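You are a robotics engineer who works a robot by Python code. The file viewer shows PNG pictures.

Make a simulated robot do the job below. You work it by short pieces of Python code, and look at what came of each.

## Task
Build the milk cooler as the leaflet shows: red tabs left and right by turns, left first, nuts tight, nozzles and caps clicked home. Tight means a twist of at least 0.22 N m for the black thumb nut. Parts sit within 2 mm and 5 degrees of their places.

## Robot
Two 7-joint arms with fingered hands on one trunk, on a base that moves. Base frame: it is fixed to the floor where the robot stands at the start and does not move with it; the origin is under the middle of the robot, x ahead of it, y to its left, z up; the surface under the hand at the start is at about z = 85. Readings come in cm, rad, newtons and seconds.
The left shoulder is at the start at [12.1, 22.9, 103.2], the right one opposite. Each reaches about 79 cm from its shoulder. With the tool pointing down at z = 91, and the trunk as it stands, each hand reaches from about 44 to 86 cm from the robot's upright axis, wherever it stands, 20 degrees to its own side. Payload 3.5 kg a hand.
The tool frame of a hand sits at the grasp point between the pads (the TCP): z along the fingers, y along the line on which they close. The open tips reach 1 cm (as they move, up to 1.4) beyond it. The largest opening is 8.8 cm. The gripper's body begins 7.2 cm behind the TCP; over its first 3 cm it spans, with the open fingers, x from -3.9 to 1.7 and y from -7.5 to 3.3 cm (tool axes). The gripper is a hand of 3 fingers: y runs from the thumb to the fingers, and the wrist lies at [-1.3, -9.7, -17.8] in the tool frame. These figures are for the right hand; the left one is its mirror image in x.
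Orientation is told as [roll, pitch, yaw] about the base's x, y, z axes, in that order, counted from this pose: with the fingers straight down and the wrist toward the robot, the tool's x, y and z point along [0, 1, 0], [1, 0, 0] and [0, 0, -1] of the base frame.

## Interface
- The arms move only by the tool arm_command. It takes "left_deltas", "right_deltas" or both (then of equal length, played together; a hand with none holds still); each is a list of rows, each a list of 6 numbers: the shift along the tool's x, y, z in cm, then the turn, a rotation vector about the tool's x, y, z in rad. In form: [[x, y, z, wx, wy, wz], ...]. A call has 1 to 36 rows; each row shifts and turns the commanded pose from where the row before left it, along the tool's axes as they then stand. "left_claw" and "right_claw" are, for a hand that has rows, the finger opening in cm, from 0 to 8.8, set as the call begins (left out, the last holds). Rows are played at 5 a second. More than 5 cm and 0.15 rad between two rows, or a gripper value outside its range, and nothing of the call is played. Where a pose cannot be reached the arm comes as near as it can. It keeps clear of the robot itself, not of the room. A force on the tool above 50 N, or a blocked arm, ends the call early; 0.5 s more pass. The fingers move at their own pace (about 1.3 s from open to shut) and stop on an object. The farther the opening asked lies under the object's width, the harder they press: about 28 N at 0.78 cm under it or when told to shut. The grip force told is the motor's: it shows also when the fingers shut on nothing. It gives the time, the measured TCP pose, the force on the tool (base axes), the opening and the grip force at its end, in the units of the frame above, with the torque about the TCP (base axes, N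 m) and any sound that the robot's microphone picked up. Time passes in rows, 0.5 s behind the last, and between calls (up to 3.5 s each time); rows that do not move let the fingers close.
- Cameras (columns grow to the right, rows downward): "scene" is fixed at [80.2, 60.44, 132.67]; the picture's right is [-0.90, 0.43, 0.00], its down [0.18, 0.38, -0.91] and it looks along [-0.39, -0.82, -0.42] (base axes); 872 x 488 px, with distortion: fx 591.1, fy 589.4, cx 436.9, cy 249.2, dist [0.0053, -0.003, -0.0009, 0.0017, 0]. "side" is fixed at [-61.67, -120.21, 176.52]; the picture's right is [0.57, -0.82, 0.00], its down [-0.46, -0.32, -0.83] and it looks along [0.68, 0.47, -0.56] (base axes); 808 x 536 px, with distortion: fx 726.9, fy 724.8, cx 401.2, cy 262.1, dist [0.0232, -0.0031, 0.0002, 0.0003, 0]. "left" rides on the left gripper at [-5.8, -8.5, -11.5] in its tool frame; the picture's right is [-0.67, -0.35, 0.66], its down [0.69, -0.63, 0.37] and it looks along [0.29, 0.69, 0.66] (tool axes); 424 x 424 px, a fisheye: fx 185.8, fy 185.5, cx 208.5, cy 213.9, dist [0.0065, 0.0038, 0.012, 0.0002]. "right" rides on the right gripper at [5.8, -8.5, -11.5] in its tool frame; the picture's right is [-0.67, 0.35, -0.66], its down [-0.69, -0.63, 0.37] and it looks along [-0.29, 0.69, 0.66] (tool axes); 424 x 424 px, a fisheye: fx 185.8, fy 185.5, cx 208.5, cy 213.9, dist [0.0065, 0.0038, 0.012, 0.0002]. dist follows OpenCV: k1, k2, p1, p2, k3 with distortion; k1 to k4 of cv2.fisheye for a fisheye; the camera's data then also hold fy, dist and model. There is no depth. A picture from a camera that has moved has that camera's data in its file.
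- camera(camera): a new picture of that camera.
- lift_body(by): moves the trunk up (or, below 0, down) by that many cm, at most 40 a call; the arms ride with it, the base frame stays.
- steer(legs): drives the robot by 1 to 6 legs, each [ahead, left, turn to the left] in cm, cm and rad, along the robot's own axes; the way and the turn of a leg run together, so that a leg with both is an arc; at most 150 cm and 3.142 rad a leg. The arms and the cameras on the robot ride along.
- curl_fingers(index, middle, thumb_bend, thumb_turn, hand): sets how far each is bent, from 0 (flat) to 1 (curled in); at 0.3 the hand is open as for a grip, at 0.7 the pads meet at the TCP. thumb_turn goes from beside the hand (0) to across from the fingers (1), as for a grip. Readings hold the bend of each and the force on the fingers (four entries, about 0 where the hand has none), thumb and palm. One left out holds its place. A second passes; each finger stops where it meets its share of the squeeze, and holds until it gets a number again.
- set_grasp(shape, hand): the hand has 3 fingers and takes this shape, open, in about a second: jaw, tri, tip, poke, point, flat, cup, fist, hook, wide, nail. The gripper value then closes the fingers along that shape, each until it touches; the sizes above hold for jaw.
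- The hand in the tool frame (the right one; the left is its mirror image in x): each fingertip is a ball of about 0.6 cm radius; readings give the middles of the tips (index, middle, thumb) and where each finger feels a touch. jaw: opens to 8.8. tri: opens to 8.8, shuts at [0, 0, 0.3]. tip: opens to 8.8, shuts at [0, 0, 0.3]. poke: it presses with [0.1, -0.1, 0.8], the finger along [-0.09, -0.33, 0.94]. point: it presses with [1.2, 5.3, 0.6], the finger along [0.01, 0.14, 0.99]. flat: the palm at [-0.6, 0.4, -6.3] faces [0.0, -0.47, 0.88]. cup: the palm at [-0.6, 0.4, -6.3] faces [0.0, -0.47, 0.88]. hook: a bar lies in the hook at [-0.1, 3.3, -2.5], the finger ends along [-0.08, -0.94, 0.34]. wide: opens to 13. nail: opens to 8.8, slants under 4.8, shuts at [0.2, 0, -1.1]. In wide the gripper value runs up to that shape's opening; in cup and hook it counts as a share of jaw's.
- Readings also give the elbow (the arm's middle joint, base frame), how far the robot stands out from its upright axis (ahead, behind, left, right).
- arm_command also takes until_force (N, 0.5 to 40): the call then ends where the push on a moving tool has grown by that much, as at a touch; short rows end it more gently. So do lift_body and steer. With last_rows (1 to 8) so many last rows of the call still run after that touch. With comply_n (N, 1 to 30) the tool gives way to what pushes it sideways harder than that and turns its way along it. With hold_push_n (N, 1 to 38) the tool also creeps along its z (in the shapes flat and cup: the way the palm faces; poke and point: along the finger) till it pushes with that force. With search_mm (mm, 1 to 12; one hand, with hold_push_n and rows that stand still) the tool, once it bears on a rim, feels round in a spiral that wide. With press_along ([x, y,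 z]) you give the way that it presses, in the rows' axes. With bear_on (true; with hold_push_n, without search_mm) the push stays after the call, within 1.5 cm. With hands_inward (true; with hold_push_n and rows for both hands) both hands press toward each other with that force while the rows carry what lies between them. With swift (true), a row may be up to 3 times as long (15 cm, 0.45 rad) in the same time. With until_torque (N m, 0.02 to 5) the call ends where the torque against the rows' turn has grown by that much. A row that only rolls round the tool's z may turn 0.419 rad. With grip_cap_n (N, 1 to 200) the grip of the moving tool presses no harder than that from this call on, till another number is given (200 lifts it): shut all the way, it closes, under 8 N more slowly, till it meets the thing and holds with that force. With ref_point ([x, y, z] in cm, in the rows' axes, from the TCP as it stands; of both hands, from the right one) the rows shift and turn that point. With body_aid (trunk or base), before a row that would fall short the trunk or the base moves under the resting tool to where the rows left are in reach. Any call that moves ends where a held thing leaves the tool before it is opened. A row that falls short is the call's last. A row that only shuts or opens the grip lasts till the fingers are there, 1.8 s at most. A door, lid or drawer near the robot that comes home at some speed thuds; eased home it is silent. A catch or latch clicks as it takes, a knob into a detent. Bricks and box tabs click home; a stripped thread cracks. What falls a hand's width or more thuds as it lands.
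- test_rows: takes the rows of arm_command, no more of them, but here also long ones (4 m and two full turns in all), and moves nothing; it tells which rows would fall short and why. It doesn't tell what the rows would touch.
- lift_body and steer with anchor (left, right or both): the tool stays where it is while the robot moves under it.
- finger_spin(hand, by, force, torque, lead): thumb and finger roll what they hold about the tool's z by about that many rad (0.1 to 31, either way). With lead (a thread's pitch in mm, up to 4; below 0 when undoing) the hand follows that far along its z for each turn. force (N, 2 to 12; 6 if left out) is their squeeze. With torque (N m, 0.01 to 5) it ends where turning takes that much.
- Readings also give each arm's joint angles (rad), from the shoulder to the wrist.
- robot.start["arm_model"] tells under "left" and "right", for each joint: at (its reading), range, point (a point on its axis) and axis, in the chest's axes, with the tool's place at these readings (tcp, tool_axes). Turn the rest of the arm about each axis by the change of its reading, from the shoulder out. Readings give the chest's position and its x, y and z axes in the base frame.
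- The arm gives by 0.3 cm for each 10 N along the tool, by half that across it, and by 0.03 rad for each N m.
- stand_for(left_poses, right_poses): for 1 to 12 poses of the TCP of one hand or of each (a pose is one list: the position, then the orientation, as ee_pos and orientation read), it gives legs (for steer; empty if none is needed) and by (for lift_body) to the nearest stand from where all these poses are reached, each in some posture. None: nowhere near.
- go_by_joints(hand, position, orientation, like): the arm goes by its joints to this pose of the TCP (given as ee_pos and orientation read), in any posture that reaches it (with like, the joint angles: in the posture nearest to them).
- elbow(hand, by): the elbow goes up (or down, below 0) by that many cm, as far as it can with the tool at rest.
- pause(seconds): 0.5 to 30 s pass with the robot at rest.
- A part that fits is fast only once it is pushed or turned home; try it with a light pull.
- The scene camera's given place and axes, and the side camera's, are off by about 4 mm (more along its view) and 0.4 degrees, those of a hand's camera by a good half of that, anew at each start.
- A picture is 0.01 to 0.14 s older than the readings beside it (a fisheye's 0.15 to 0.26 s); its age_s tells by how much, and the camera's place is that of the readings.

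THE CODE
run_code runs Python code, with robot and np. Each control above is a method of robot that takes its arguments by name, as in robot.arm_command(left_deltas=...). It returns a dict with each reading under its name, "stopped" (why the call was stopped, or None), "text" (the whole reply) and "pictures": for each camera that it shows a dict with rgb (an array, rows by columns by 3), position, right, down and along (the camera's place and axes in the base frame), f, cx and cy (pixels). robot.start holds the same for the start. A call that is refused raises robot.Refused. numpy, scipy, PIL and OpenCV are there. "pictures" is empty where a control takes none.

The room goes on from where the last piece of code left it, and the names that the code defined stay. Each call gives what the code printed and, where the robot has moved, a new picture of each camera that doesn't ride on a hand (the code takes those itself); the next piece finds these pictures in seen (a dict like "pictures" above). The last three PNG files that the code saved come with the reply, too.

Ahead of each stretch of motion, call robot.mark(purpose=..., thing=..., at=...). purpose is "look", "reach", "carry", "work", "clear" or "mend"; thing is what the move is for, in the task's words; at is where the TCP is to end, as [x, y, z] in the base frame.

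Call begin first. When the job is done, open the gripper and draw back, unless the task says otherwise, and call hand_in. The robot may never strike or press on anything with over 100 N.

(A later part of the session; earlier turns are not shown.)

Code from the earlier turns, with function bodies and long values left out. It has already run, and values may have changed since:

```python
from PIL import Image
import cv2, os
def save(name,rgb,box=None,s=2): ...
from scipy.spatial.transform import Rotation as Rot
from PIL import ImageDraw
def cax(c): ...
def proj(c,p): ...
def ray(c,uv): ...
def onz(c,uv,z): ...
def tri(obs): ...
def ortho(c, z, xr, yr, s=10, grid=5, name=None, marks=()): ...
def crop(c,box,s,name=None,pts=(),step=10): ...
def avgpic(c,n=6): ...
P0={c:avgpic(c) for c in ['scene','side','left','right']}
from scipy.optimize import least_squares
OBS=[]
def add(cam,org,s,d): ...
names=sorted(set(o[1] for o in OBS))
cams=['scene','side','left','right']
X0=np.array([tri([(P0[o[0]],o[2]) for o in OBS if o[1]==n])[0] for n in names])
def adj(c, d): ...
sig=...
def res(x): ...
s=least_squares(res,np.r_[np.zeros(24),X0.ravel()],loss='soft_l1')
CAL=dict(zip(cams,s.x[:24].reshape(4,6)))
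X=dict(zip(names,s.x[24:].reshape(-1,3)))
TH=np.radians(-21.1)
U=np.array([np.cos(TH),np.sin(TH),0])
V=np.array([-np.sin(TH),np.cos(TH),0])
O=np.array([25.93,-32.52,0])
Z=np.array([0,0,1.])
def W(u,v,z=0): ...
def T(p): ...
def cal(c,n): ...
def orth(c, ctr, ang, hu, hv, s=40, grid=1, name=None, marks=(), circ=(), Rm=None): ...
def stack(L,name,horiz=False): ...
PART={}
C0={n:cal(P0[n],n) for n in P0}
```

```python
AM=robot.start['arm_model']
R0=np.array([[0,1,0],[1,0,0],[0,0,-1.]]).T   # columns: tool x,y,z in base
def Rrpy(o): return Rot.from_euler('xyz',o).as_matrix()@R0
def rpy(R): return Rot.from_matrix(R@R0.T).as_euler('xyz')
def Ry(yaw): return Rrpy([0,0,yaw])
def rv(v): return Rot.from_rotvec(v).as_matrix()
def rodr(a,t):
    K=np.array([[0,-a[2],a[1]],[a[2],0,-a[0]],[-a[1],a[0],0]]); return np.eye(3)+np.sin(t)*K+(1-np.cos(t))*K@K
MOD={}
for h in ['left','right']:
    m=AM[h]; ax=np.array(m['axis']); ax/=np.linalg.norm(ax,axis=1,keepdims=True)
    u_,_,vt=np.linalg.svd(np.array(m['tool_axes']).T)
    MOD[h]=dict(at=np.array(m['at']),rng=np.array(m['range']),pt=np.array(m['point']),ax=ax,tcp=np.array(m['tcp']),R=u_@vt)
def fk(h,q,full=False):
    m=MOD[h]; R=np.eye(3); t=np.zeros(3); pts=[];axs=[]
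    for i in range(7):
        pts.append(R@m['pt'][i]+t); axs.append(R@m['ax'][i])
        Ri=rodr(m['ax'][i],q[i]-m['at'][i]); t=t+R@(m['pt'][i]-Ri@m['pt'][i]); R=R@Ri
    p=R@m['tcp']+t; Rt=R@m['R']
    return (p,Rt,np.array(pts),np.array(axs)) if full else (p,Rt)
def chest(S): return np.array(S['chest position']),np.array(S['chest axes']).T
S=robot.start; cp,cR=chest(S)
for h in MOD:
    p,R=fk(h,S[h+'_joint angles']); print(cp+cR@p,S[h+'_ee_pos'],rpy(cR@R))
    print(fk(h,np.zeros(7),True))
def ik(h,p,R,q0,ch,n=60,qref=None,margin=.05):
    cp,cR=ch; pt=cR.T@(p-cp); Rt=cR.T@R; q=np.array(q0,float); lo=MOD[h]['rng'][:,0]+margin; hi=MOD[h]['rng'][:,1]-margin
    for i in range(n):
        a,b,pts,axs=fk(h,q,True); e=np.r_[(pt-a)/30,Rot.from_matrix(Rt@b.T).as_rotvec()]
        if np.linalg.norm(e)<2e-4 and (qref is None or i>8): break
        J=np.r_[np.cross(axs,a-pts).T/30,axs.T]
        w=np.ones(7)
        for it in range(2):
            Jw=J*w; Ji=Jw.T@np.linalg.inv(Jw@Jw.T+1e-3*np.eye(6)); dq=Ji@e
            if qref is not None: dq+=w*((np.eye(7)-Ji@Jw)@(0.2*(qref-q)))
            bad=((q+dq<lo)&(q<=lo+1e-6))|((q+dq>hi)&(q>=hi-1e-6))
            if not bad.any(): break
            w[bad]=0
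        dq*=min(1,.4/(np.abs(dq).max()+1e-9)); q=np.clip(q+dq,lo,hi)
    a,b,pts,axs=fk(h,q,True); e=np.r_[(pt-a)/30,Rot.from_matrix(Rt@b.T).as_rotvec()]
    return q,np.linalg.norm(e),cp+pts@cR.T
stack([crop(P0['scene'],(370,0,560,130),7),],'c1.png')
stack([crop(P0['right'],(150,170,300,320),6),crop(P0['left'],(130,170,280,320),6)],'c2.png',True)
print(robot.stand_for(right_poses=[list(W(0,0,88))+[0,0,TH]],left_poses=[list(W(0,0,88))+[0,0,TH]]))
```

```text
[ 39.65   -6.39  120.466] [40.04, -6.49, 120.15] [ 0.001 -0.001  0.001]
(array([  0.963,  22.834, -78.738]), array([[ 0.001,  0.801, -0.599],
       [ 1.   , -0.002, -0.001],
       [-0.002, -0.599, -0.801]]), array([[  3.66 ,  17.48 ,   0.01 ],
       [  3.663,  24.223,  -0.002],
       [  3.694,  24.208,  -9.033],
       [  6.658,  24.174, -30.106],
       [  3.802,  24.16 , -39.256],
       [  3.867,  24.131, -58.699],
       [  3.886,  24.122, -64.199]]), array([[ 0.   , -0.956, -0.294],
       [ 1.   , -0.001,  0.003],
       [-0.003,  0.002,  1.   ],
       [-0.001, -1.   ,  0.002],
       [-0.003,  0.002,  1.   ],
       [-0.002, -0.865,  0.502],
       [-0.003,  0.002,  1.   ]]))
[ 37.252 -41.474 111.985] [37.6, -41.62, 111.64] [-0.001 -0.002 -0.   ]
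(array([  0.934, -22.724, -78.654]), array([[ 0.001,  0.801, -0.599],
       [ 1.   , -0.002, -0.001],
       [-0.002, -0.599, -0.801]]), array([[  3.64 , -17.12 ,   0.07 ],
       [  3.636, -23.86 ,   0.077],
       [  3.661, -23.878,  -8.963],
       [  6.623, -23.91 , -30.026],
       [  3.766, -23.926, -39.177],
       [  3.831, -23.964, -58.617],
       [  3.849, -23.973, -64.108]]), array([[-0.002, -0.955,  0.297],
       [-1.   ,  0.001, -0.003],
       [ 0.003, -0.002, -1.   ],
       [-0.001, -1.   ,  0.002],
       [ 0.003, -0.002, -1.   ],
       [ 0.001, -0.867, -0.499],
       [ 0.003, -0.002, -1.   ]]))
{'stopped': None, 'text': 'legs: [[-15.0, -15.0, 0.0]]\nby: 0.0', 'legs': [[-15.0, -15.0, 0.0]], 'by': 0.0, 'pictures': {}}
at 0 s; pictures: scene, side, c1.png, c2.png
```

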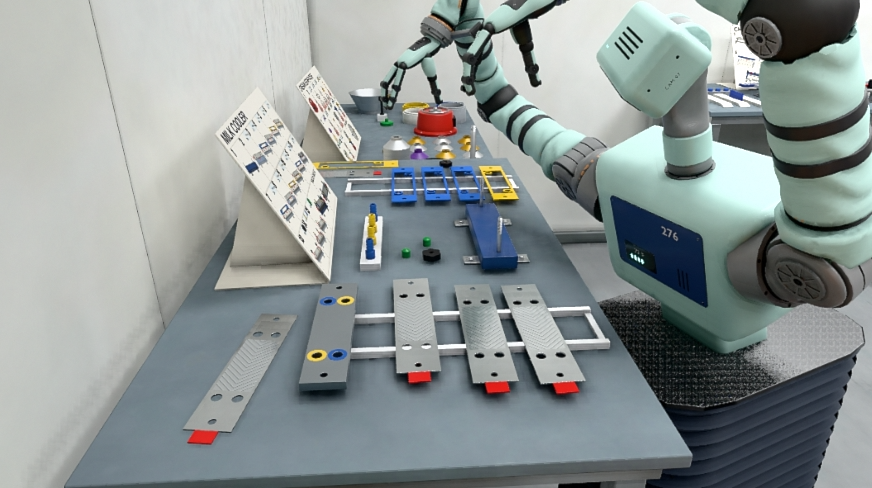

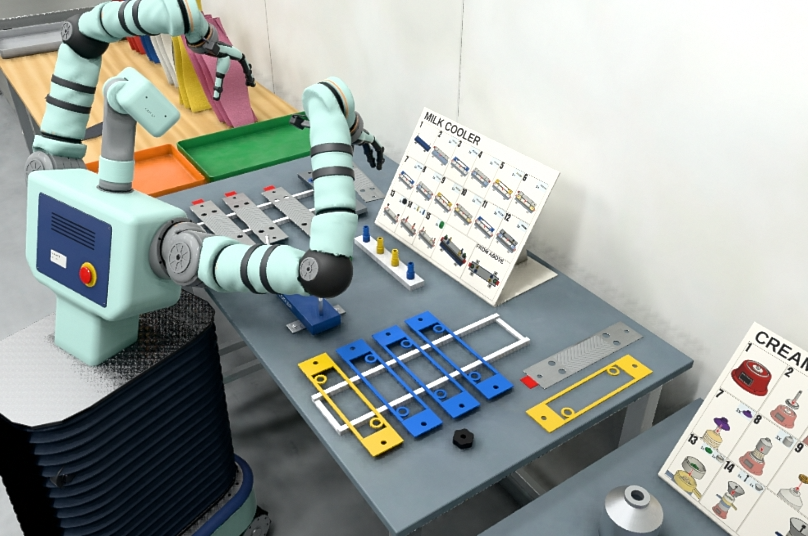

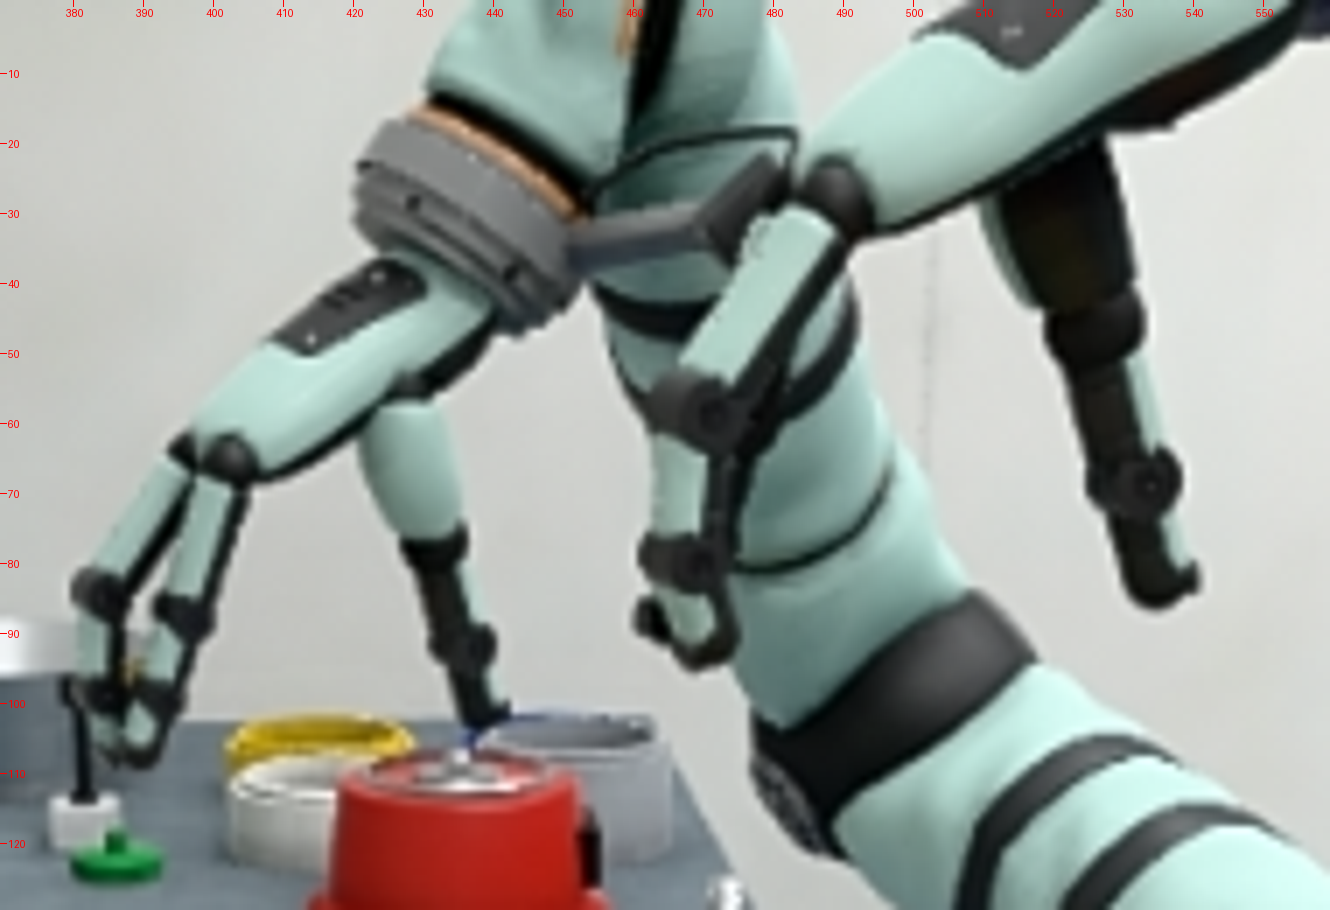

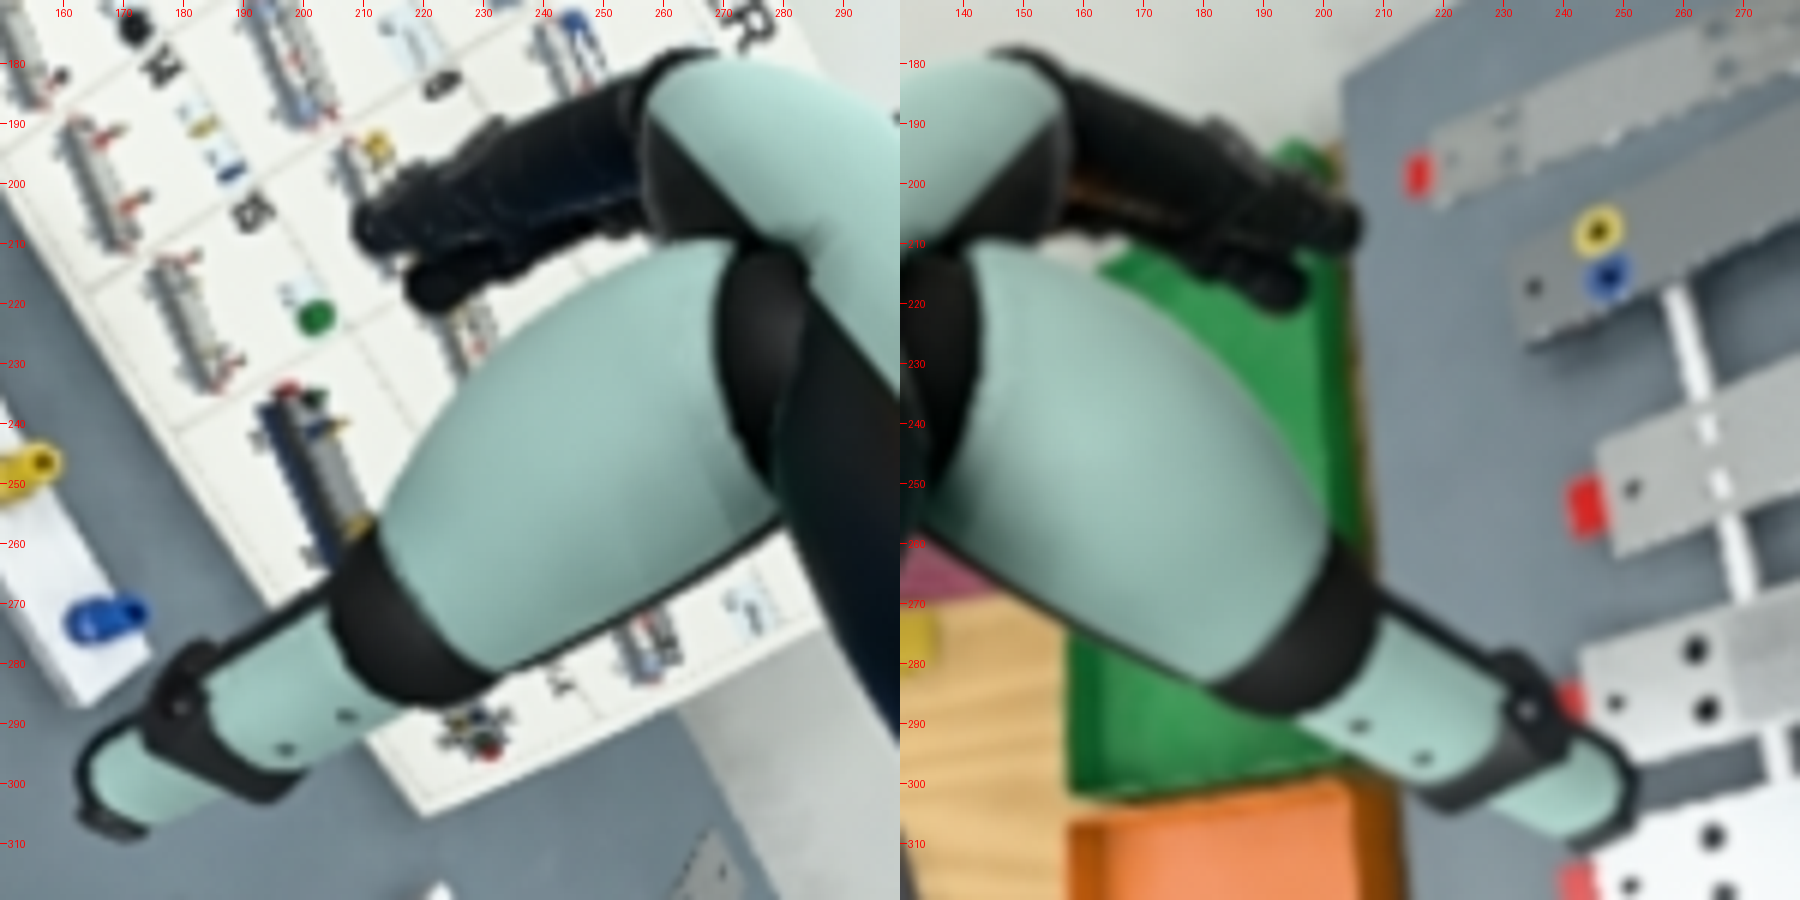

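```python
rng=np.random.default_rng(0)
def Rz(a): return rv([0,0,a])
base0=np.array(S['robot x, y, heading'])
cp_rel=Rz(-base0[2])@(cp-np.r_[base0[:2],0]); cR_rel=Rz(-base0[2])@cR
def chest_at(u,v,dh=0,dz=0,bow=0):
    hd=TH+dh; piv=np.array([0,0,80.4]); B=rv([0,bow,0])
    return W(u,v)+Rz(hd)@(piv+B@(cp_rel-piv))+dz*Z, Rz(hd)@B@cR_rel
def sols(h,p,R,ch,n=25):
    out=[]; r=MOD[h]['rng']
    for i in range(n):
        q,e,pts=ik(h,p,R,rng.uniform(r[:,0],r[:,1]),ch,n=40)
        if e<1e-3: out.append((q,pts))
    return out
import time
ch=chest_at(-48,0)
for h in ['right']:
  for yaw in [0,90,180,-90]:
    t0=time.time(); L=sols(h,W(0,0,90),Ry(TH+np.radians(yaw)),ch,40); print(h,yaw,len(L),time.time()-t0)
    for q,pts in sorted(L,key=lambda a:a[0][0]): print('  ',np.round(q,2),'elb',np.round(T(pts[3]),0),'wr',np.round(T(pts[5]),0))
```

```text
right 0 6 1.7208797931671143
   [ 1.65  0.56 -0.88  2.11  2.79  2.81 -2.84] elb [ -5. -27.  97.] wr [-10.  -1. 108.]
   [ 1.66  0.56 -0.89  2.11  2.12 -2.78  2.78] elb [ -5. -28.  97.] wr [-10.  -1. 108.]
   [ 1.77  0.64 -1.01  2.11  1.98 -2.49  2.63] elb [ -5. -29. 101.] wr [-10.  -1. 108.]
   [ 2.14  0.78 -1.41  2.12 -2.53  1.9  -1.92] elb [ -7. -30. 112.] wr [-10.  -1. 108.]
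   [ 2.51  0.77 -1.81  2.12 -2.18  1.43 -1.62] elb [-11. -27. 120.] wr [-10.  -1. 108.]
   [ 2.9   0.58 -2.23  2.11  1.78 -0.9   2.23] elb [-18. -21. 127.] wr [-10.  -1. 108.]
right 90 14 1.1622788906097412
   [ 1.28  0.28 -0.24  1.87  2.21 -2.51  0.71] elb [ -9. -24.  85.] wr [  1. -10. 108.]
   [ 1.28  0.29 -0.25  1.87  2.21 -2.5   0.71] elb [ -9. -24.  85.] wr [  1. -10. 108.]
   [ 1.36  0.5  -0.43  1.87 -2.46  2.1   2.21] elb [ -8. -29.  89.] wr [  1. -10. 108.]
   [ 1.41  0.62 -0.55  1.88 -2.26  1.9   2.33] elb [ -7. -32.  92.] wr [  1. -10. 108.]
   [ 1.46  0.69 -0.64  1.88  2.1  -1.78  0.36] elb [ -7. -33.  94.] wr [  1. -10. 108.]
   [ 1.54  0.78 -0.77  1.88 -1.99  1.61  2.47] elb [ -7. -35.  97.] wr [  1. -10. 108.]
   [ 1.55  0.79 -0.78  1.89 -1.97  1.59  2.47] elb [ -7. -35.  97.] wr [  1. -10. 108.]
   [ 1.62  0.85 -0.88  1.89 -1.86  1.48  2.51] elb [ -7. -36.  99.] wr [  1. -10. 108.]
   [ 2.26  1.01 -1.73  1.9   2.46 -0.8  -0.28] elb [-10. -35. 115.] wr [  1. -10. 108.]
   [ 2.42  0.97 -1.94  1.9   2.65 -0.68 -0.48] elb [-11. -34. 118.] wr [  1. -10. 108.]
   [ 2.69  0.81 -2.33  1.89 -0.13  0.57  1.77] elb [-14. -28. 124.] wr [  1. -10. 108.]
   [ 2.74  0.77 -2.4   1.88 -2.81 -0.58 -1.22] elb [-14. -27. 125.] wr [  1. -10. 108.]
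   [ 2.75  0.77 -2.4   1.88 -2.8  -0.58 -1.23] elb [-14. -27. 125.] wr [  1. -10. 108.]
   [ 2.75  0.76 -2.42  1.88 -2.77 -0.58 -1.25] elb [-15. -27. 125.] wr [  1. -10. 108.]
right 180 8 1.2227363586425781
   [ 1.82  0.45 -0.98  1.24 -2.26  2.77  0.18] elb [ -4. -23. 101.] wr [ 10.   1. 108.]
   [ 2.03  0.54 -1.37  1.25 -1.64  2.32  0.37] elb [ -5. -24. 107.] wr [ 10.   1. 108.]
   [ 2.04  0.55 -1.39  1.25 -1.61  2.3   0.37] elb [ -5. -23. 107.] wr [ 10.   1. 108.]
   [ 2.2   0.55 -1.66  1.25 -1.31  2.13  0.35] elb [ -6. -23. 111.] wr [ 10.   1. 108.]
   [ 2.24  0.55 -1.72  1.25 -1.25  2.1   0.33] elb [ -6. -22. 112.] wr [ 10.   1. 108.]
   [ 2.25  0.55 -1.74  1.25 -1.23  2.09  0.33] elb [ -6. -22. 112.] wr [ 10.   1. 108.]
   [ 2.52  0.42 -2.25  1.24 -2.62 -1.94 -1.79] elb [-10. -17. 118.] wr [ 10.   1. 108.]
   [ 2.54  0.4  -2.28  1.24 -0.7   1.93  0.07] elb [-10. -17. 118.] wr [ 10.   1. 108.]
right -90 7 1.3974778652191162
   [ 2.23  0.42 -1.53  1.48 -2.5   2.8  -1.33] elb [ -6. -18. 112.] wr [ -1.  10. 108.]
   [ 2.24  0.42 -1.53  1.48 -2.48  2.78 -1.32] elb [ -6. -18. 112.] wr [ -1.  10. 108.]
   [ 2.34  0.42 -1.66  1.48 -2.17  2.52 -1.14] elb [ -8. -18. 114.] wr [ -1.  10. 108.]
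   [ 2.38  0.41 -1.72  1.48 -2.05  2.42 -1.09] elb [ -8. -17. 115.] wr [ -1.  10. 108.]
   [ 2.5   0.38 -1.87  1.48 -1.81  2.23 -1.02] elb [-10. -16. 118.] wr [ -1.  10. 108.]
   [ 2.61  0.33 -2.03  1.47 -1.57  2.04 -0.99] elb [-12. -14. 120.] wr [ -1.  10. 108.]
   [ 2.63  0.32 -2.06  1.47 -1.54  2.02 -0.99] elb [-12. -14. 120.] wr [ -1.  10. 108.]
at 0 s; pictures: none, as the robot has not moved
```

```python
for z in [60,65,70,75,80]: print(z,proj(C0['side'],[0,0,z]),proj(C0['scene'],[0,0,z]))
# table corners
for c,uv in [('side',(397,535)),('side',(693,364)),('scene',(691,458)),('scene',(65,487)),('scene',(507,158)),('right',(141.5,81)),('right',(283,327))]:
    print(c,uv,T(onz(C0[c],np.array(uv,float),85.2)))
# leaflet corners
for nm,ob in dict(bl=[('side',(374,222)),('scene',(329,281)),('right',(133,172))],br=[('side',(494.5,306)),('scene',(336,197)),('right',(220,305))],tl=[('side',(424,106)),('scene',(215,133)),('right',(235,103))],tr=[('side',(559.5,172)),('scene',(257,86))]).items():
    p,e=tri([(C0[c],uv) for c,uv in ob]); print(nm,T(p),e)
stack([orth(C0['side'],[0,0,72],0,40,40,8,5),orth(C0['scene'],[0,0,72],0,40,40,8,5)],'c1.png',True)
crop(P0['scene'],(540,100,872,488),3,'c2.png',step=20)
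```

```text
60 [116.823 394.223] [691.497 401.113]
65 [111.935 377.715] [696.256 379.392]
70 [106.867 360.628] [701.208 356.813]
75 [101.61 342.93] [706.367 333.323]
80 [ 96.15  324.585] [711.745 308.865]
side (397, 535) [-14.178 -59.283  85.2  ]
side (693, 364) [ 51.349 -59.599  85.2  ]
scene (691, 458) [-13.165  59.682  85.2  ]
scene (65, 487) [52.481 59.006 85.2  ]
scene (507, 158) [-13.74 -56.84  85.2 ]
right (141.5, 81) [52.366 58.545 85.2  ]
right (283, 327) [ 51.971 -57.657  85.2  ]
bl [29.693 16.161 85.58 ] [array([-0. , -0.1]), array([0.1, 0.2]), array([0.1, 0.1])]
br [ 32.172 -25.843  85.601] [array([-0.3, -0.6]), array([-0. ,  0.9]), array([0.5, 0.5])]
tl [ 44.451  16.728 111.67 ] [array([0.2, 0.3]), array([-0.2, -0.7]), array([-0.4, -0.1])]
tr [ 46.815 -25.135 111.587] [array([ 0.1, -0.1]), array([0.1, 0.1])]
at 0 s; pictures: c1.png, c2.png
```

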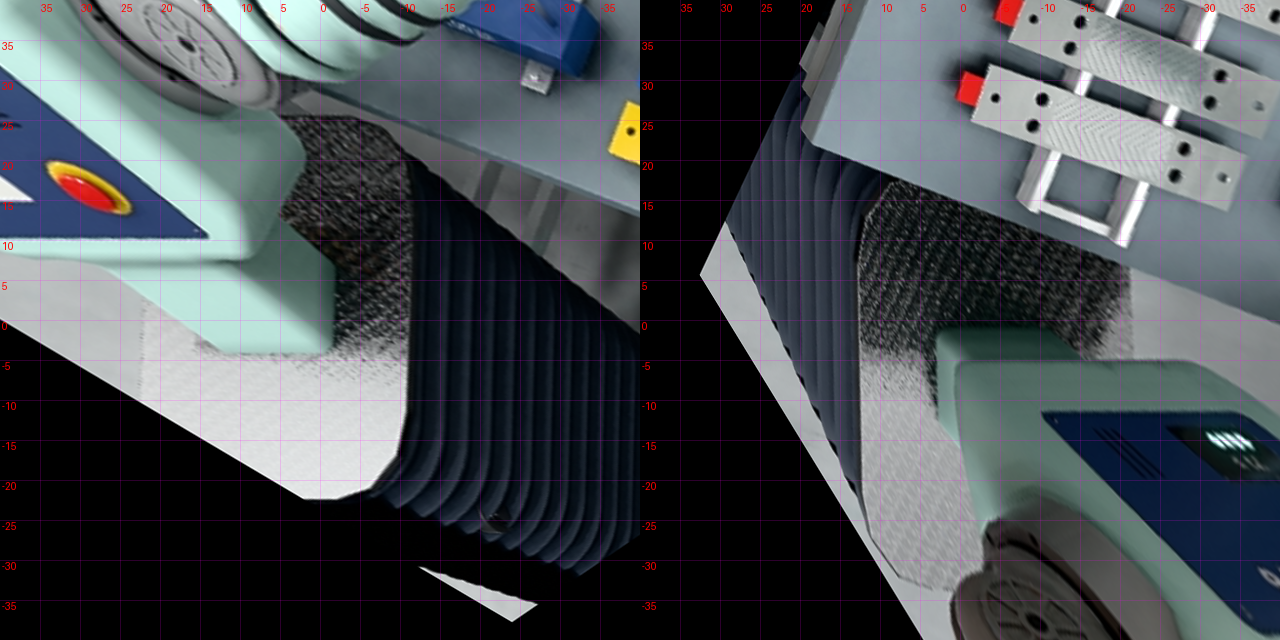

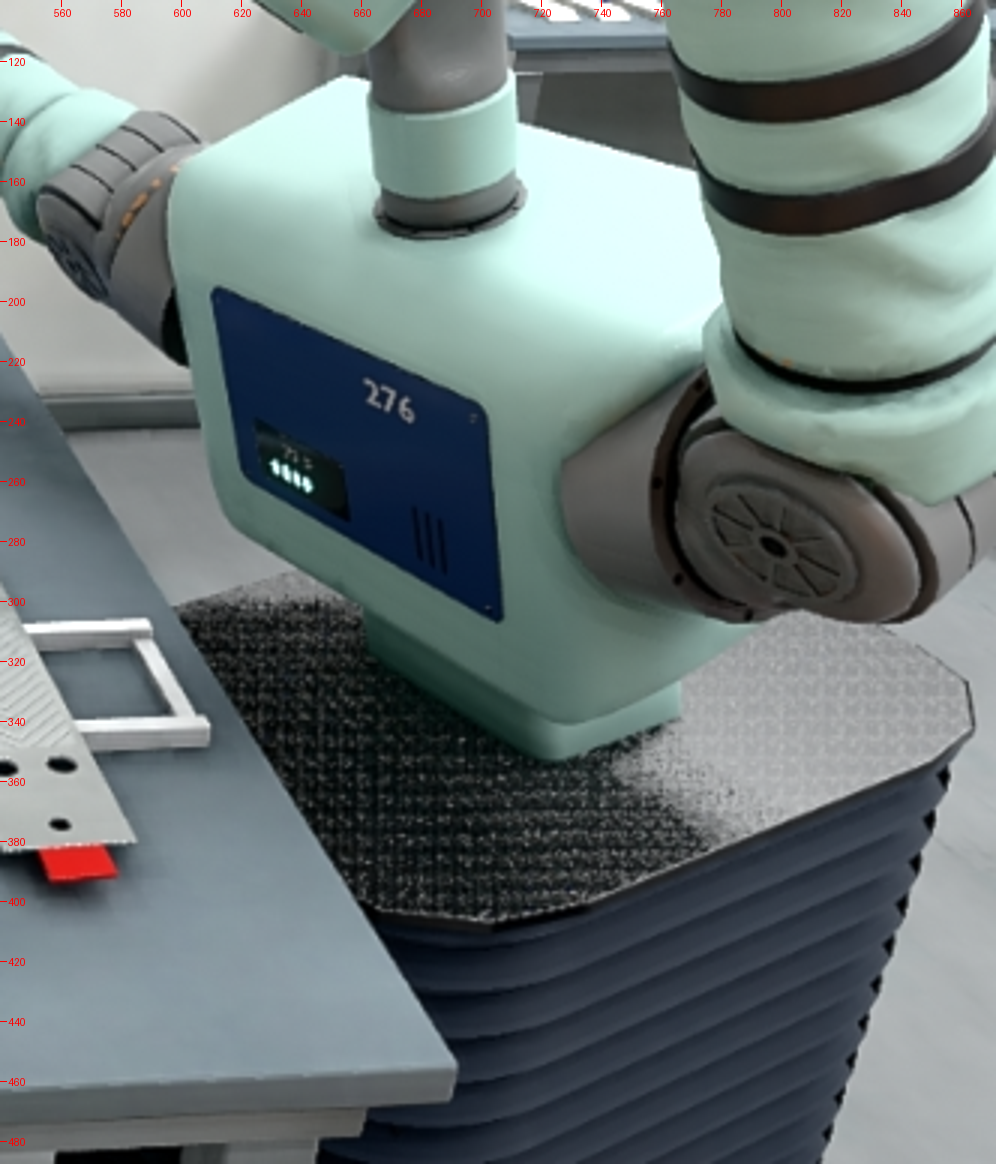

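```python
def pose(S,h): return np.array(S[h+'_ee_pos'],float),Rrpy(S[h+'_orientation'])
def row(p0,Ra,p1,Rb): return list(Ra.T@(p1-p0))+list(Rot.from_matrix(Ra.T@Rb).as_rotvec())
def emu(p,R,stand,S):
    # pose (world) as it would lie relative to a robot at stand=(u,v,dh), told for the robot where it is now
    b=np.array(S['robot x, y, heading']); A=Rz(b[2])@Rz(-(TH+stand[2]))
    return np.r_[b[:2],0]+A@(p-W(stand[0],stand[1])),A@R
def test(h,L,S,stand=None):
    p,R=pose(S,h); rows=[]
    for a,b in L:
        if stand is not None: a,b=emu(a,b,stand,S)
        rows.append(row(p,R,a,b)); p,R=a,b
    return robot.test_rows(**{h+'_deltas':rows})
def PY(u,v,z,yaw=0): return W(u,v,z),Ry(TH+np.radians(yaw))
for u0 in [-43,-47,-51]:
    st=(u0,0,0); print('=====',u0)
    r=test('right',[PY(0.7,-33.4,96),PY(0.7,-33.4,86.5),PY(0.7,-33.4,98),PY(0,0,98),PY(0,0,88),PY(0,0,98),PY(-7,-33,98),PY(-7,-33,86.5),PY(16,-33,98),PY(16,-33,86.5)],S,st); print(r['text'])
    r=test('left',[PY(15.8,30.7,96),PY(15.8,30.7,86.5),PY(15.8,30.7,98),PY(0,0,98),PY(0,0,88),PY(0,0,98),PY(0,34,98,-90),PY(-2,34,96,-179),PY(-2,34,86.5,-179),PY(-2,34,98,-179),PY(0,17,98,-90),PY(0,0,98),PY(27.5,33,98),PY(27.5,33,87)],S,st); print(r['text'])
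print(r.keys())
```

```text
===== -43
right hand would fall short: row 4, 5, 6, 7, 8, 9 (row 4: joint 2 at its end (1 is at the shoulder); short by 9.9 cm and 0.0 rad; another posture of the arm reaches the last pose; with body_aid the robot looks for a place from which the rows are in reach)
right fingertips at the last pose, as now bent (base frame): [[63.5, -32.5, 86.5], [63.6, -33.9, 86.4], [53.6, -32.9, 86.6]]
left hand would fall short: row 7, 8, 9, 10, 11 (row 7: joint 5 at its end (1 is at the shoulder); short by 3.1 cm and 0.14 rad; another posture of the arm reaches the last pose; with body_aid the robot looks for a place from which the rows are in reach)
left fingertips at the last pose, as now bent (base frame): [[75.1, 32.6, 87.1], [75.2, 34.0, 87.0], [65.2, 33.1, 87.2]]
===== -47
right hand would fall short: row 4, 7, 8, 9, 10 (row 4: the arm would meet the other arm; short by 7.0 cm and 0.0 rad; another posture of the arm reaches the last pose; with body_aid the robot looks for a place from which the rows are in reach)
right fingertips at the last pose, as now bent (base frame): [[67.5, -32.5, 86.5], [67.6, -33.9, 86.4], [57.6, -33.0, 86.6]]
left hand would fall short: row 7, 8, 9, 10, 11 (row 7: joint 5 at its end (1 is at the shoulder); short by 2.2 cm and 0.105 rad; another posture of the arm reaches the last pose; with body_aid the robot looks for a place from which the rows are in reach)
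left fingertips at the last pose, as now bent (base frame): [[79.1, 32.6, 87.1], [79.2, 34.0, 87.0], [69.2, 33.1, 87.2]]
===== -51
right hand would fall short: row 4 (row 4: the arm would meet the other arm; short by 7.2 cm and 0.0 rad; another posture of the arm reaches the last pose; with body_aid the robot looks for a place from which the rows are in reach)
right fingertips at the last pose, as now bent (base frame): [[71.5, -32.5, 86.5], [71.6, -33.9, 86.5], [61.6, -33.0, 86.6]]
left hand would fall short: row 7, 8, 9, 10, 11 (row 7: joint 5 at its end (1 is at the shoulder); short by 1.5 cm and 0.07 rad; another posture of the arm reaches the last pose; with body_aid the robot looks for a place from which the rows are in reach)
left fingertips at the last pose, as now bent (base frame): [[83.1, 32.6, 87.2], [83.2, 34.0, 87.0], [73.2, 33.1, 87.2]]
dict_keys(['stopped', 'text', 'left hand would fall short', 'left fingertips at the last pose, as now bent (base frame)', 'pictures'])
at 0 s; pictures: scene, side
```

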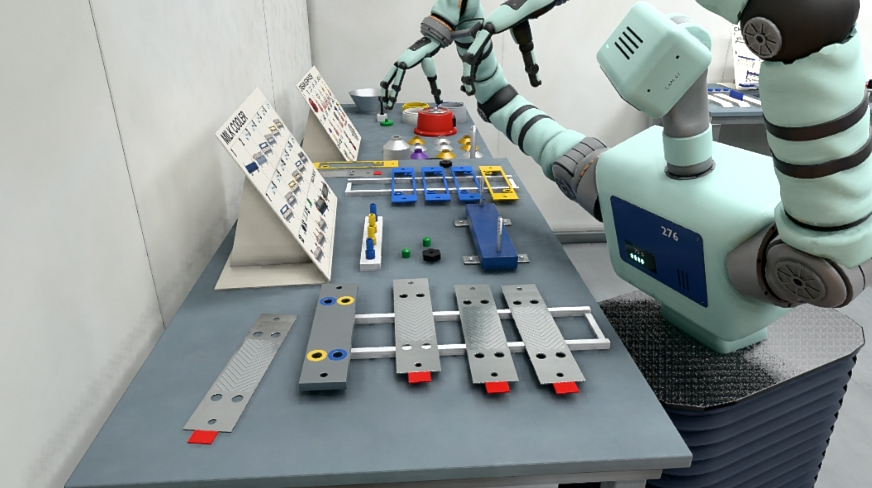

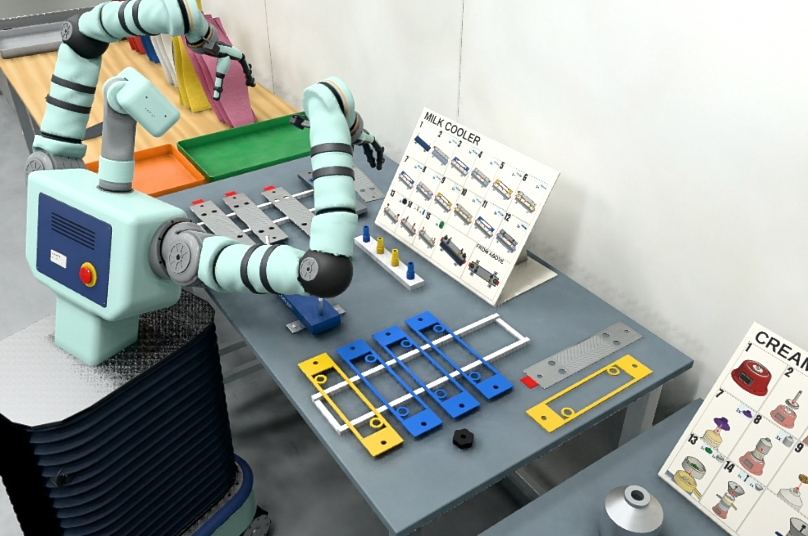

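```python
Z0={}
for h in MOD:
    p,R,pts,axs=fk(h,np.zeros(7),True); Z0[h]=dict(p=p,R=R,pts=pts,ax=axs,S=pts[1],Wc=pts[5])
def sub1(a,u,v):
    u=u-a*(a@u); v=v-a*(a@v); return np.arctan2(a@np.cross(u,v),u@v)
def three(a1,a2,a3,R):
    # R = rot(a1,t1) rot(a2,t2) rot(a3,t3)
    v=R@a3; c=a1@a2; al=(c*(a2@a3)-a1@v)/(c*c-1); be=(c*(a1@v)-a2@a3)/(c*c-1); n=np.cross(a1,a2)
    g2=(1-al*al-be*be-2*al*be*c)/(n@n)
    if g2<0: return []
    out=[]
    for g in (np.sqrt(g2),-np.sqrt(g2)):
        zz=al*a1+be*a2+g*n; t2=sub1(a2,a3,zz); t1=sub1(a1,zz,v)
        R3=(rodr(a1,t1)@rodr(a2,t2)).T@R; x=np.cross(a3,a2); out.append((t1,t2,sub1(a3,x,R3@x)))
    return out
def aik(h,p,R,ch,sw):
    z=Z0[h]; cp,cR=ch; pt=cR.T@(p-cp); Rt=cR.T@R; Rd=Rt@z['R'].T; w=pt+Rd@(z['Wc']-z['p']); d=np.linalg.norm(w-z['S'])
    q4s=np.linspace(.23,2.51,60) 
    if 'tab' not in z: z['tab']=np.array([np.linalg.norm(z['pts'][3]+rodr(z['ax'][3],t)@(z['Wc']-z['pts'][3])-z['S']) for t in q4s])
    if d>z['tab'][0] or d<z['tab'][-1]: return []
    q4=np.interp(-d,-z['tab'],q4s); R4=rodr(z['ax'][3],q4); w0=z['pts'][3]+R4@(z['Wc']-z['pts'][3])-z['S']; e0=z['pts'][3]-z['S']
    a=w0/np.linalg.norm(w0); b=e0-a*(a@e0); b/=np.linalg.norm(b); F0=np.c_[a,b,np.cross(a,b)]
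    a=(w-z['S'])/d; dn=cR.T@-Z; b0=dn-a*(a@dn); b0/=np.linalg.norm(b0); out=[]; r=MOD[h]['rng']
    for s in sw:
        b=rodr(a,s*(-1 if h=='left' else 1)*-1)@b0; Rs=np.c_[a,b,np.cross(a,b)]@F0.T
        for t in three(*z['ax'][:3],Rs):
            t=np.array(t); t[0]=(t[0]+1.5)%(2*np.pi)-1.5
            if (t<r[:3,0]).any() or (t>r[:3,1]).any(): continue
            for k in three(*z['ax'][4:],(Rs@R4).T@Rd):
                q=np.r_[t,q4,k]; mg=np.minimum(q-r[:,0],r[:,1]-q).min()
                if mg>0: out.append((s,q,mg,cp+cR@(z['S']+Rs@e0)))
    return out
SW=np.radians(np.arange(0,181,10))
def show(h,p,R,ch,label=''):
    L=aik(h,p,R,ch,SW); s=''
    for sg in (-1,1):
        s+=' | '+''.join( (lambda m:'.' if m<=0 else str(min(9,int(m*10))))(max([l[2] for l in L if l[0]==w and l[1][5]*sg>0]+[0])) for w in SW)
    print('%-22s'%label,s)
L=aik('right',*PY(0,0,90,0),chest_at(-48,0),SW)
for l in L: print(np.degrees(l[0]).round(),l[1],T(l[3]))
for nm,ch in [('now -48',chest_at(-48,0)),('up12 bow -48',chest_at(-48,0,0,12)),('up12 upright -42',chest_at(-42,0,0,11,-.333))]:
    print('=====',nm)
    for yaw in [-180,-135,-90,-45,0,45,90,135,180]: show('left',*PY(0,0,92,yaw),ch,'L cooler %d'%yaw)
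    for yaw in [-180,-135,-90,-45,0,45,90,135,180]: show('left',*PY(2,34,92,yaw),ch,'L rack %d'%yaw)
```

```text
70.0 [ 1.681  0.543 -0.852  1.996  2.028 -2.701  2.615] [ -7.315 -27.51   96.325]
80.0 [ 1.799  0.63  -0.986  1.996  1.932 -2.425  2.489] [ -7.304 -28.854 100.114]
90.0 [ 1.933  0.701 -1.133  1.996  1.887 -2.197  2.411] [ -7.754 -29.686 104.023]
90.0 [ 1.933  0.701 -1.133  1.996 -2.804  2.197 -2.28 ] [ -7.754 -29.686 104.023]
100.0 [ 2.08   0.751 -1.294  1.996  1.864 -1.987  2.351] [ -8.654 -29.979 107.932]
100.0 [ 2.08   0.751 -1.294  1.996 -2.587  1.987 -2.1  ] [ -8.654 -29.979 107.932]
110.0 [ 2.238  0.778 -1.465  1.996  1.854 -1.787  2.3  ] [ -9.974 -29.724 111.721]
110.0 [ 2.238  0.778 -1.465  1.996 -2.4    1.787 -1.955] [ -9.974 -29.724 111.721]
120.0 [ 2.399  0.781 -1.639  1.996  1.855 -1.593  2.251] [-11.676 -28.929 115.277]
120.0 [ 2.399  0.781 -1.639  1.996 -2.232  1.593 -1.836] [-11.676 -28.929 115.277]
130.0 [ 2.558  0.759 -1.811  1.996  1.865 -1.404  2.201] [-13.707 -27.619 118.491]
130.0 [ 2.558  0.759 -1.811  1.996 -2.077  1.404 -1.741] [-13.707 -27.619 118.491]
140.0 [ 2.708  0.713 -1.974  1.996  1.886 -1.219  2.148] [-16.006 -25.833 121.266]
140.0 [ 2.708  0.713 -1.974  1.996 -1.928  1.219 -1.666] [-16.006 -25.833 121.266]
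150.0 [ 2.845  0.647 -2.125  1.996  1.92  -1.038  2.085] [-18.502 -23.626 123.516]
150.0 [ 2.845  0.647 -2.125  1.996 -1.778  1.038 -1.613] [-18.502 -23.626 123.516]
160.0 [ 2.967  0.564 -2.262  1.996  1.974 -0.86   2.007] [-21.121 -21.063 125.174]
160.0 [ 2.967  0.564 -2.262  1.996 -1.618  0.861 -1.586] [-21.121 -21.063 125.174]
===== now -48
L cooler -180           | .........000123310. | .........123455310.
L cooler -135           | ....01100.....121.. | ....1357898765421..
L cooler -90            | ..04666665431..00.. | ...03566555654210..
L cooler -45            | ...1355555555310... | ...1....12334310...
L cooler 0              | .......045555320... | .......0.0345320...
L cooler 45             | ...........0.0110.. | ...........254210..
L cooler 90             | ................... | ............0332210
L cooler 135            | .............01221. | .............01221.
L cooler 180            | .........000123310. | .........123455310.
L rack -180             | ............100.... | ............120....
L rack -135             | ........0...010.... | ........0245410....
L rack -90              | .....0000.....00... | ....036799943210...
L rack -45              | ...3566655431...... | ...035655555421....
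L rack 0                | ....23333333320.... | ........1233320....
L rack 45               | ........3333310.... | .........033310....
L rack 90               | ...........1....... | ...........241.....
L rack 135              | ................... | ............130....
L rack 180              | ............100.... | ............120....
===== up12 bow -48
L cooler -180           | ..............0110. | .......13567764310.
L cooler -135           | ...14443221....10.. | ....2579999975420..
L cooler -90            | .2467777777641.00.. | ...02466555565310..
L cooler -45            | 24444444444444321.. | 231....0234444321..
L cooler 0              | 10...13444444443200 | 10....2...124443200
L cooler 45             | .........01...01210 | ...........25643210
L cooler 90             | ...........11100... | ...........35654310
L cooler 135            | ................00. | ..........02455320.
L cooler 180            | ..............0110. | .......13567764310.
L rack -180             | ................... | ..........24541....
L rack -135             | ................... | .......24678631....
L rack -90              | ....33333210...0... | ....257999994310...
L rack -45              | .0355555555542.1... | .0.0345554455421...
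L rack 0                | 1233333333333320... | 121....023333320...
L rack 45               | ......133333320.... | ......1...02320....
L rack 90               | ..........20....... | ...........2520....
L rack 135              | ...........1111.... | ..........03531....
L rack 180              | ................... | ..........24541....
===== up12 upright -42
L cooler -180           | ..............0120. | .......13567664320.
L cooler -135           | ...14443321....110. | ....25789999764310.
L cooler -90            | 13567777777641.01.. | 1..03466555565421..
L cooler -45            | 23444444444444431.. | 220....02344444300.
L cooler 0              | 1111124555555554321 | 1111.01...023554321
L cooler 45             | .........10...01222 | ..........025765322
L cooler 90             | ..........011110... | ..........035554321
L cooler 135            | ................01. | ..........02455421.
L cooler 180            | ..............0120. | .......13567664320.
L rack -180             | ................... | ..........245420...
L rack -135             | ...............0... | .......246787420...
L rack -90              | ...034433210...0... | ....257999996300...
L rack -45              | .1466666666641.0... | ...0246655454120...
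L rack 0                | 2333333333333210... | 231....023333210...
L rack 45               | 1....1233333320.... | 1.....2...01320....
L rack 90               | .........010...0... | ...........24410...
L rack 135              | ..........012210... | ..........036420...
L rack 180              | ................... | ..........245420...
at 0 s; pictures: none, as the robot has not moved
```

```python
p,R=pose(S,'right')
pts=[p+R@np.array([x,y,0.2]) for x,y in [(11.5,0),(-11.5,0),(7.2,1.35),(7.2,-1.35),(-7.2,1.35),(-7.2,-1.35),(13.1,2.9),(13.1,-2.9),(-13.1,2.9),(-13.1,-2.9)]]+[p+R@np.array(t) for t in S['right_fingertips']]
crop(C0['right'],(60,100,330,380),4,'c1.png',pts,step=20)
def brief(r,hs=('left','right')):
    print('t',r['time_s'],'stopped',r['stopped'])
    for h in hs:
        if h+'_ee_pos' not in r: continue
        o=np.array(r[h+'_orientation']); 
        print(h,'T',T(r[h+'_ee_pos']).round(2),'rp',o[:2],'yaw',round(((np.degrees(o[2]-TH)+180)%360)-180,2),'F',r[h+'_force'],'M',r[h+'_moment'],'gap',r[h+'_finger_gap'],'gf',r[h+'_gripper_force'],'ff',r[h+'_finger forces'])
        print('    q',r[h+'_joint angles'],'elb',T(r[h+'_elbow']).round(0),'tips',r[h+'_fingertips'])
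    known=('time_s','stopped','text','pictures','trunk travel left (down, up)','robot x, y, heading','stands out','chest position','chest axes')
    ex={k:v for k,v in r.items() if k not in known and not any(k==h+'_'+s for h in ('left','right') for s in ('ee_pos','orientation','force','moment','finger_gap','gripper_force','shape','bend','finger forces','fingertips','joint angles','elbow'))}
    if ex: print(ex)
def leg_to(S,u,v,dh):
    b=np.array(S['robot x, y, heading']); d=Rz(-b[2])@(W(u,v)-np.r_[b[:2],0]); th=TH+dh-b[2]
    k=np.sinc(th/2/np.pi); a=Rz(-th/2)@d/k; return [float(a[0]),float(a[1]),float(th)]
lg=leg_to(S,-44,0,0); print(lg)
robot.mark(purpose='reach',thing='first plate',at=[float(x) for x in W(-4,-6.5,120)])
S=robot.steer(legs=[lg]); brief(S); print(S['text'][-400:]); print(T(np.r_[S['robot x, y, heading'][:2],0]),np.degrees(S['robot x, y, heading'][2]-TH))
```

```text
[-11.613330546531847, -19.332340373212833, -0.36626447217080355]
t 2.3 stopped None
left T [ -3.57  -6.61 120.17] rp [ 0.001 -0.001] yaw 0.13 F [0.5, 0.0, 0.5] M [-0.01, -0.02, -0.02] gap 8.76 gf 0.1 ff [0.0, 0.0, 0.1, 0.0, 0.1, 0.0]
    q [2.965, 0.668, -1.489, 1.421, 2.697, -2.086, 2.089] elb [-17.  22. 130.] tips [[-0.48, 4.89, 0.15], [0.91, 5.06, 0.31], [0.04, -5.05, 0.04]]
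right T [ -6.06 -41.7  111.64] rp [0.001 0.003] yaw -0.04 F [-0.3, -0.7, 0.5] M [-0.01, 0.02, 0.02] gap 8.77 gf 0.0 ff [0.1, 0.0, 0.0, 0.0, 0.0, 0.0]
    q [-0.262, 1.745, 1.58, 1.881, 2.676, -2.346, 1.368] elb [-31. -53. 108.] tips [[0.48, 4.91, 0.21], [-0.86, 5.05, 0.26], [0.07, -4.99, 0.13]]
05, 0.26], [0.07, -4.99, 0.13]]
right_joint angles: [-0.262, 1.745, 1.58, 1.881, 2.676, -2.346, 1.368]
right_elbow: [-22.32, -71.01, 107.79]
trunk travel left (down, up): [-10.0, 35.5]
robot x, y, heading: [-14.82, -16.98, -0.371]
stands out: [46.5, 26.4, 29.1, 59.9]
chest position: [-8.16, -19.59, 100.92]
chest axes: [[0.882, -0.3395, -0.3267], [0.3597, 0.9331, 0.0015], [0.3043, -0.1189, 0.9451]]
[-43.612  -0.172   0.   ] -0.15673419935354047
at 2 s; pictures: scene, side, c1.png
```

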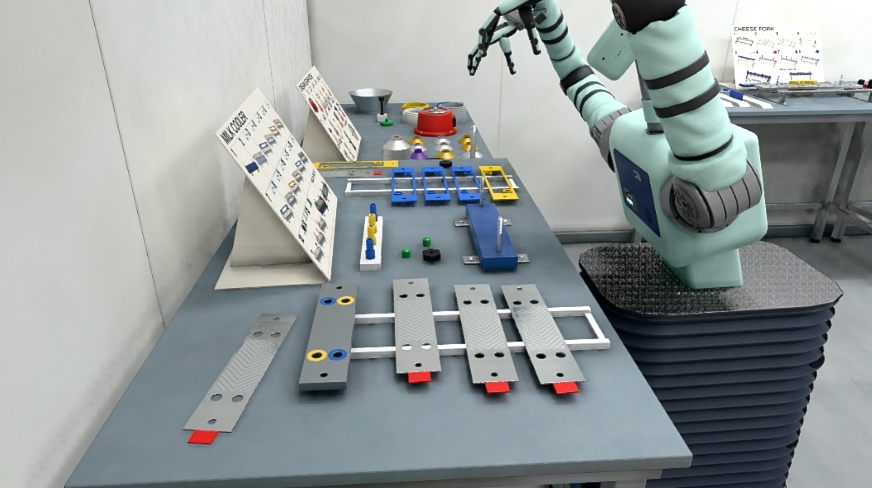

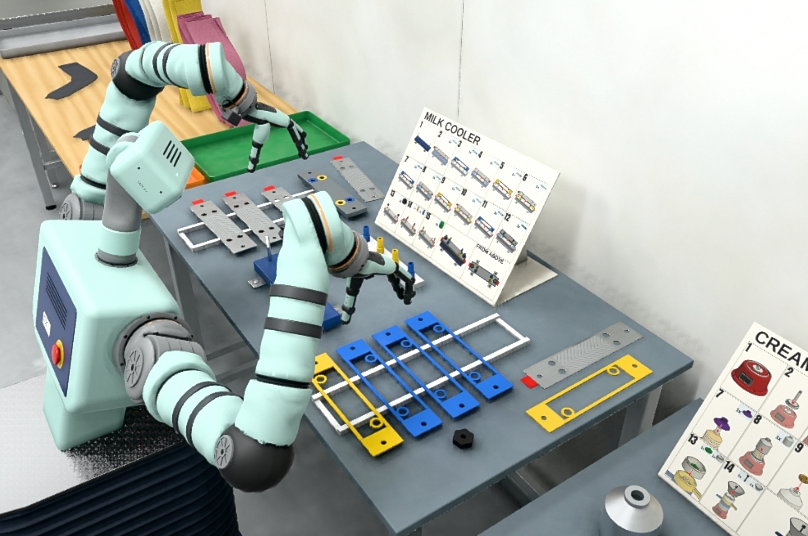

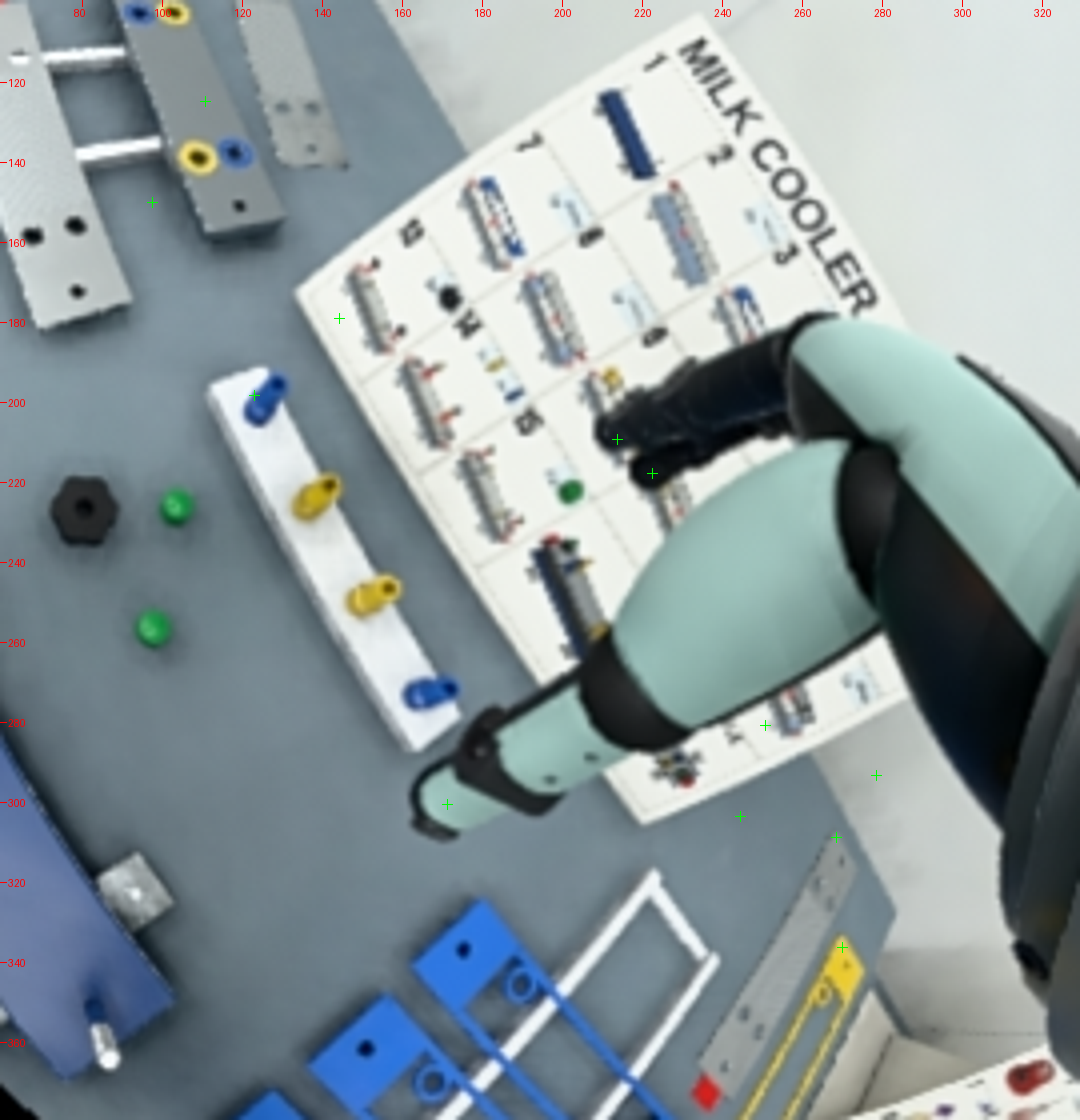

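```python
P1={c:avgpic(c,4) for c in ['left','right']}
for c in P1: crop(cal(P1[c],c),(0,0,424,424),3,c+'.png',list(X.values()),step=20)
S=robot.lift_body(by=12,anchor='both'); brief(S); print(S['text'][-330:])
```

```text
t 4.8 stopped None
left T [ -3.58  -6.59 120.23] rp [0.001 0.001] yaw 0.13 F [0.1, 0.2, -0.4] M [0.0, -0.01, -0.06] gap 8.76 gf 0.1 ff [0.0, 0.1, 0.1, 0.0, 0.1, 0.0]
    q [2.543, 0.661, -1.529, 1.752, 2.297, -1.723, 2.143] elb [-17.  23. 140.] tips [[-0.48, 4.89, 0.15], [0.91, 5.06, 0.31], [0.04, -5.05, 0.04]]
right T [ -6.   -41.63 111.64] rp [0.001 0.003] yaw -0.04 F [0.5, 0.2, -0.1] M [-0.02, 0.03, -0.01] gap 8.75 gf 0.0 ff [0.1, 0.1, 0.1, 0.0, 0.0, 0.1]
    q [-0.3, 1.583, 0.984, 2.131, 2.128, -1.747, 1.054] elb [-39. -54. 117.] tips [[0.48, 4.91, 0.21], [-0.86, 5.05, 0.26], [0.07, -4.99, 0.13]]
984, 2.131, 2.128, -1.747, 1.054]
right_elbow: [-29.85, -69.33, 116.54]
trunk travel left (down, up): [-22.0, 23.5]
robot x, y, heading: [-14.8, -16.96, -0.371]
stands out: [46.5, 26.4, 30.2, 60.9]
chest position: [-13.37, -17.74, 114.26]
chest axes: [[0.923, -0.3554, -0.1475], [0.3596, 0.9331, 0.0018], [0.137, -0.0547, 0.9891]]
at 5 s; pictures: scene, side, left.png, right.png
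```

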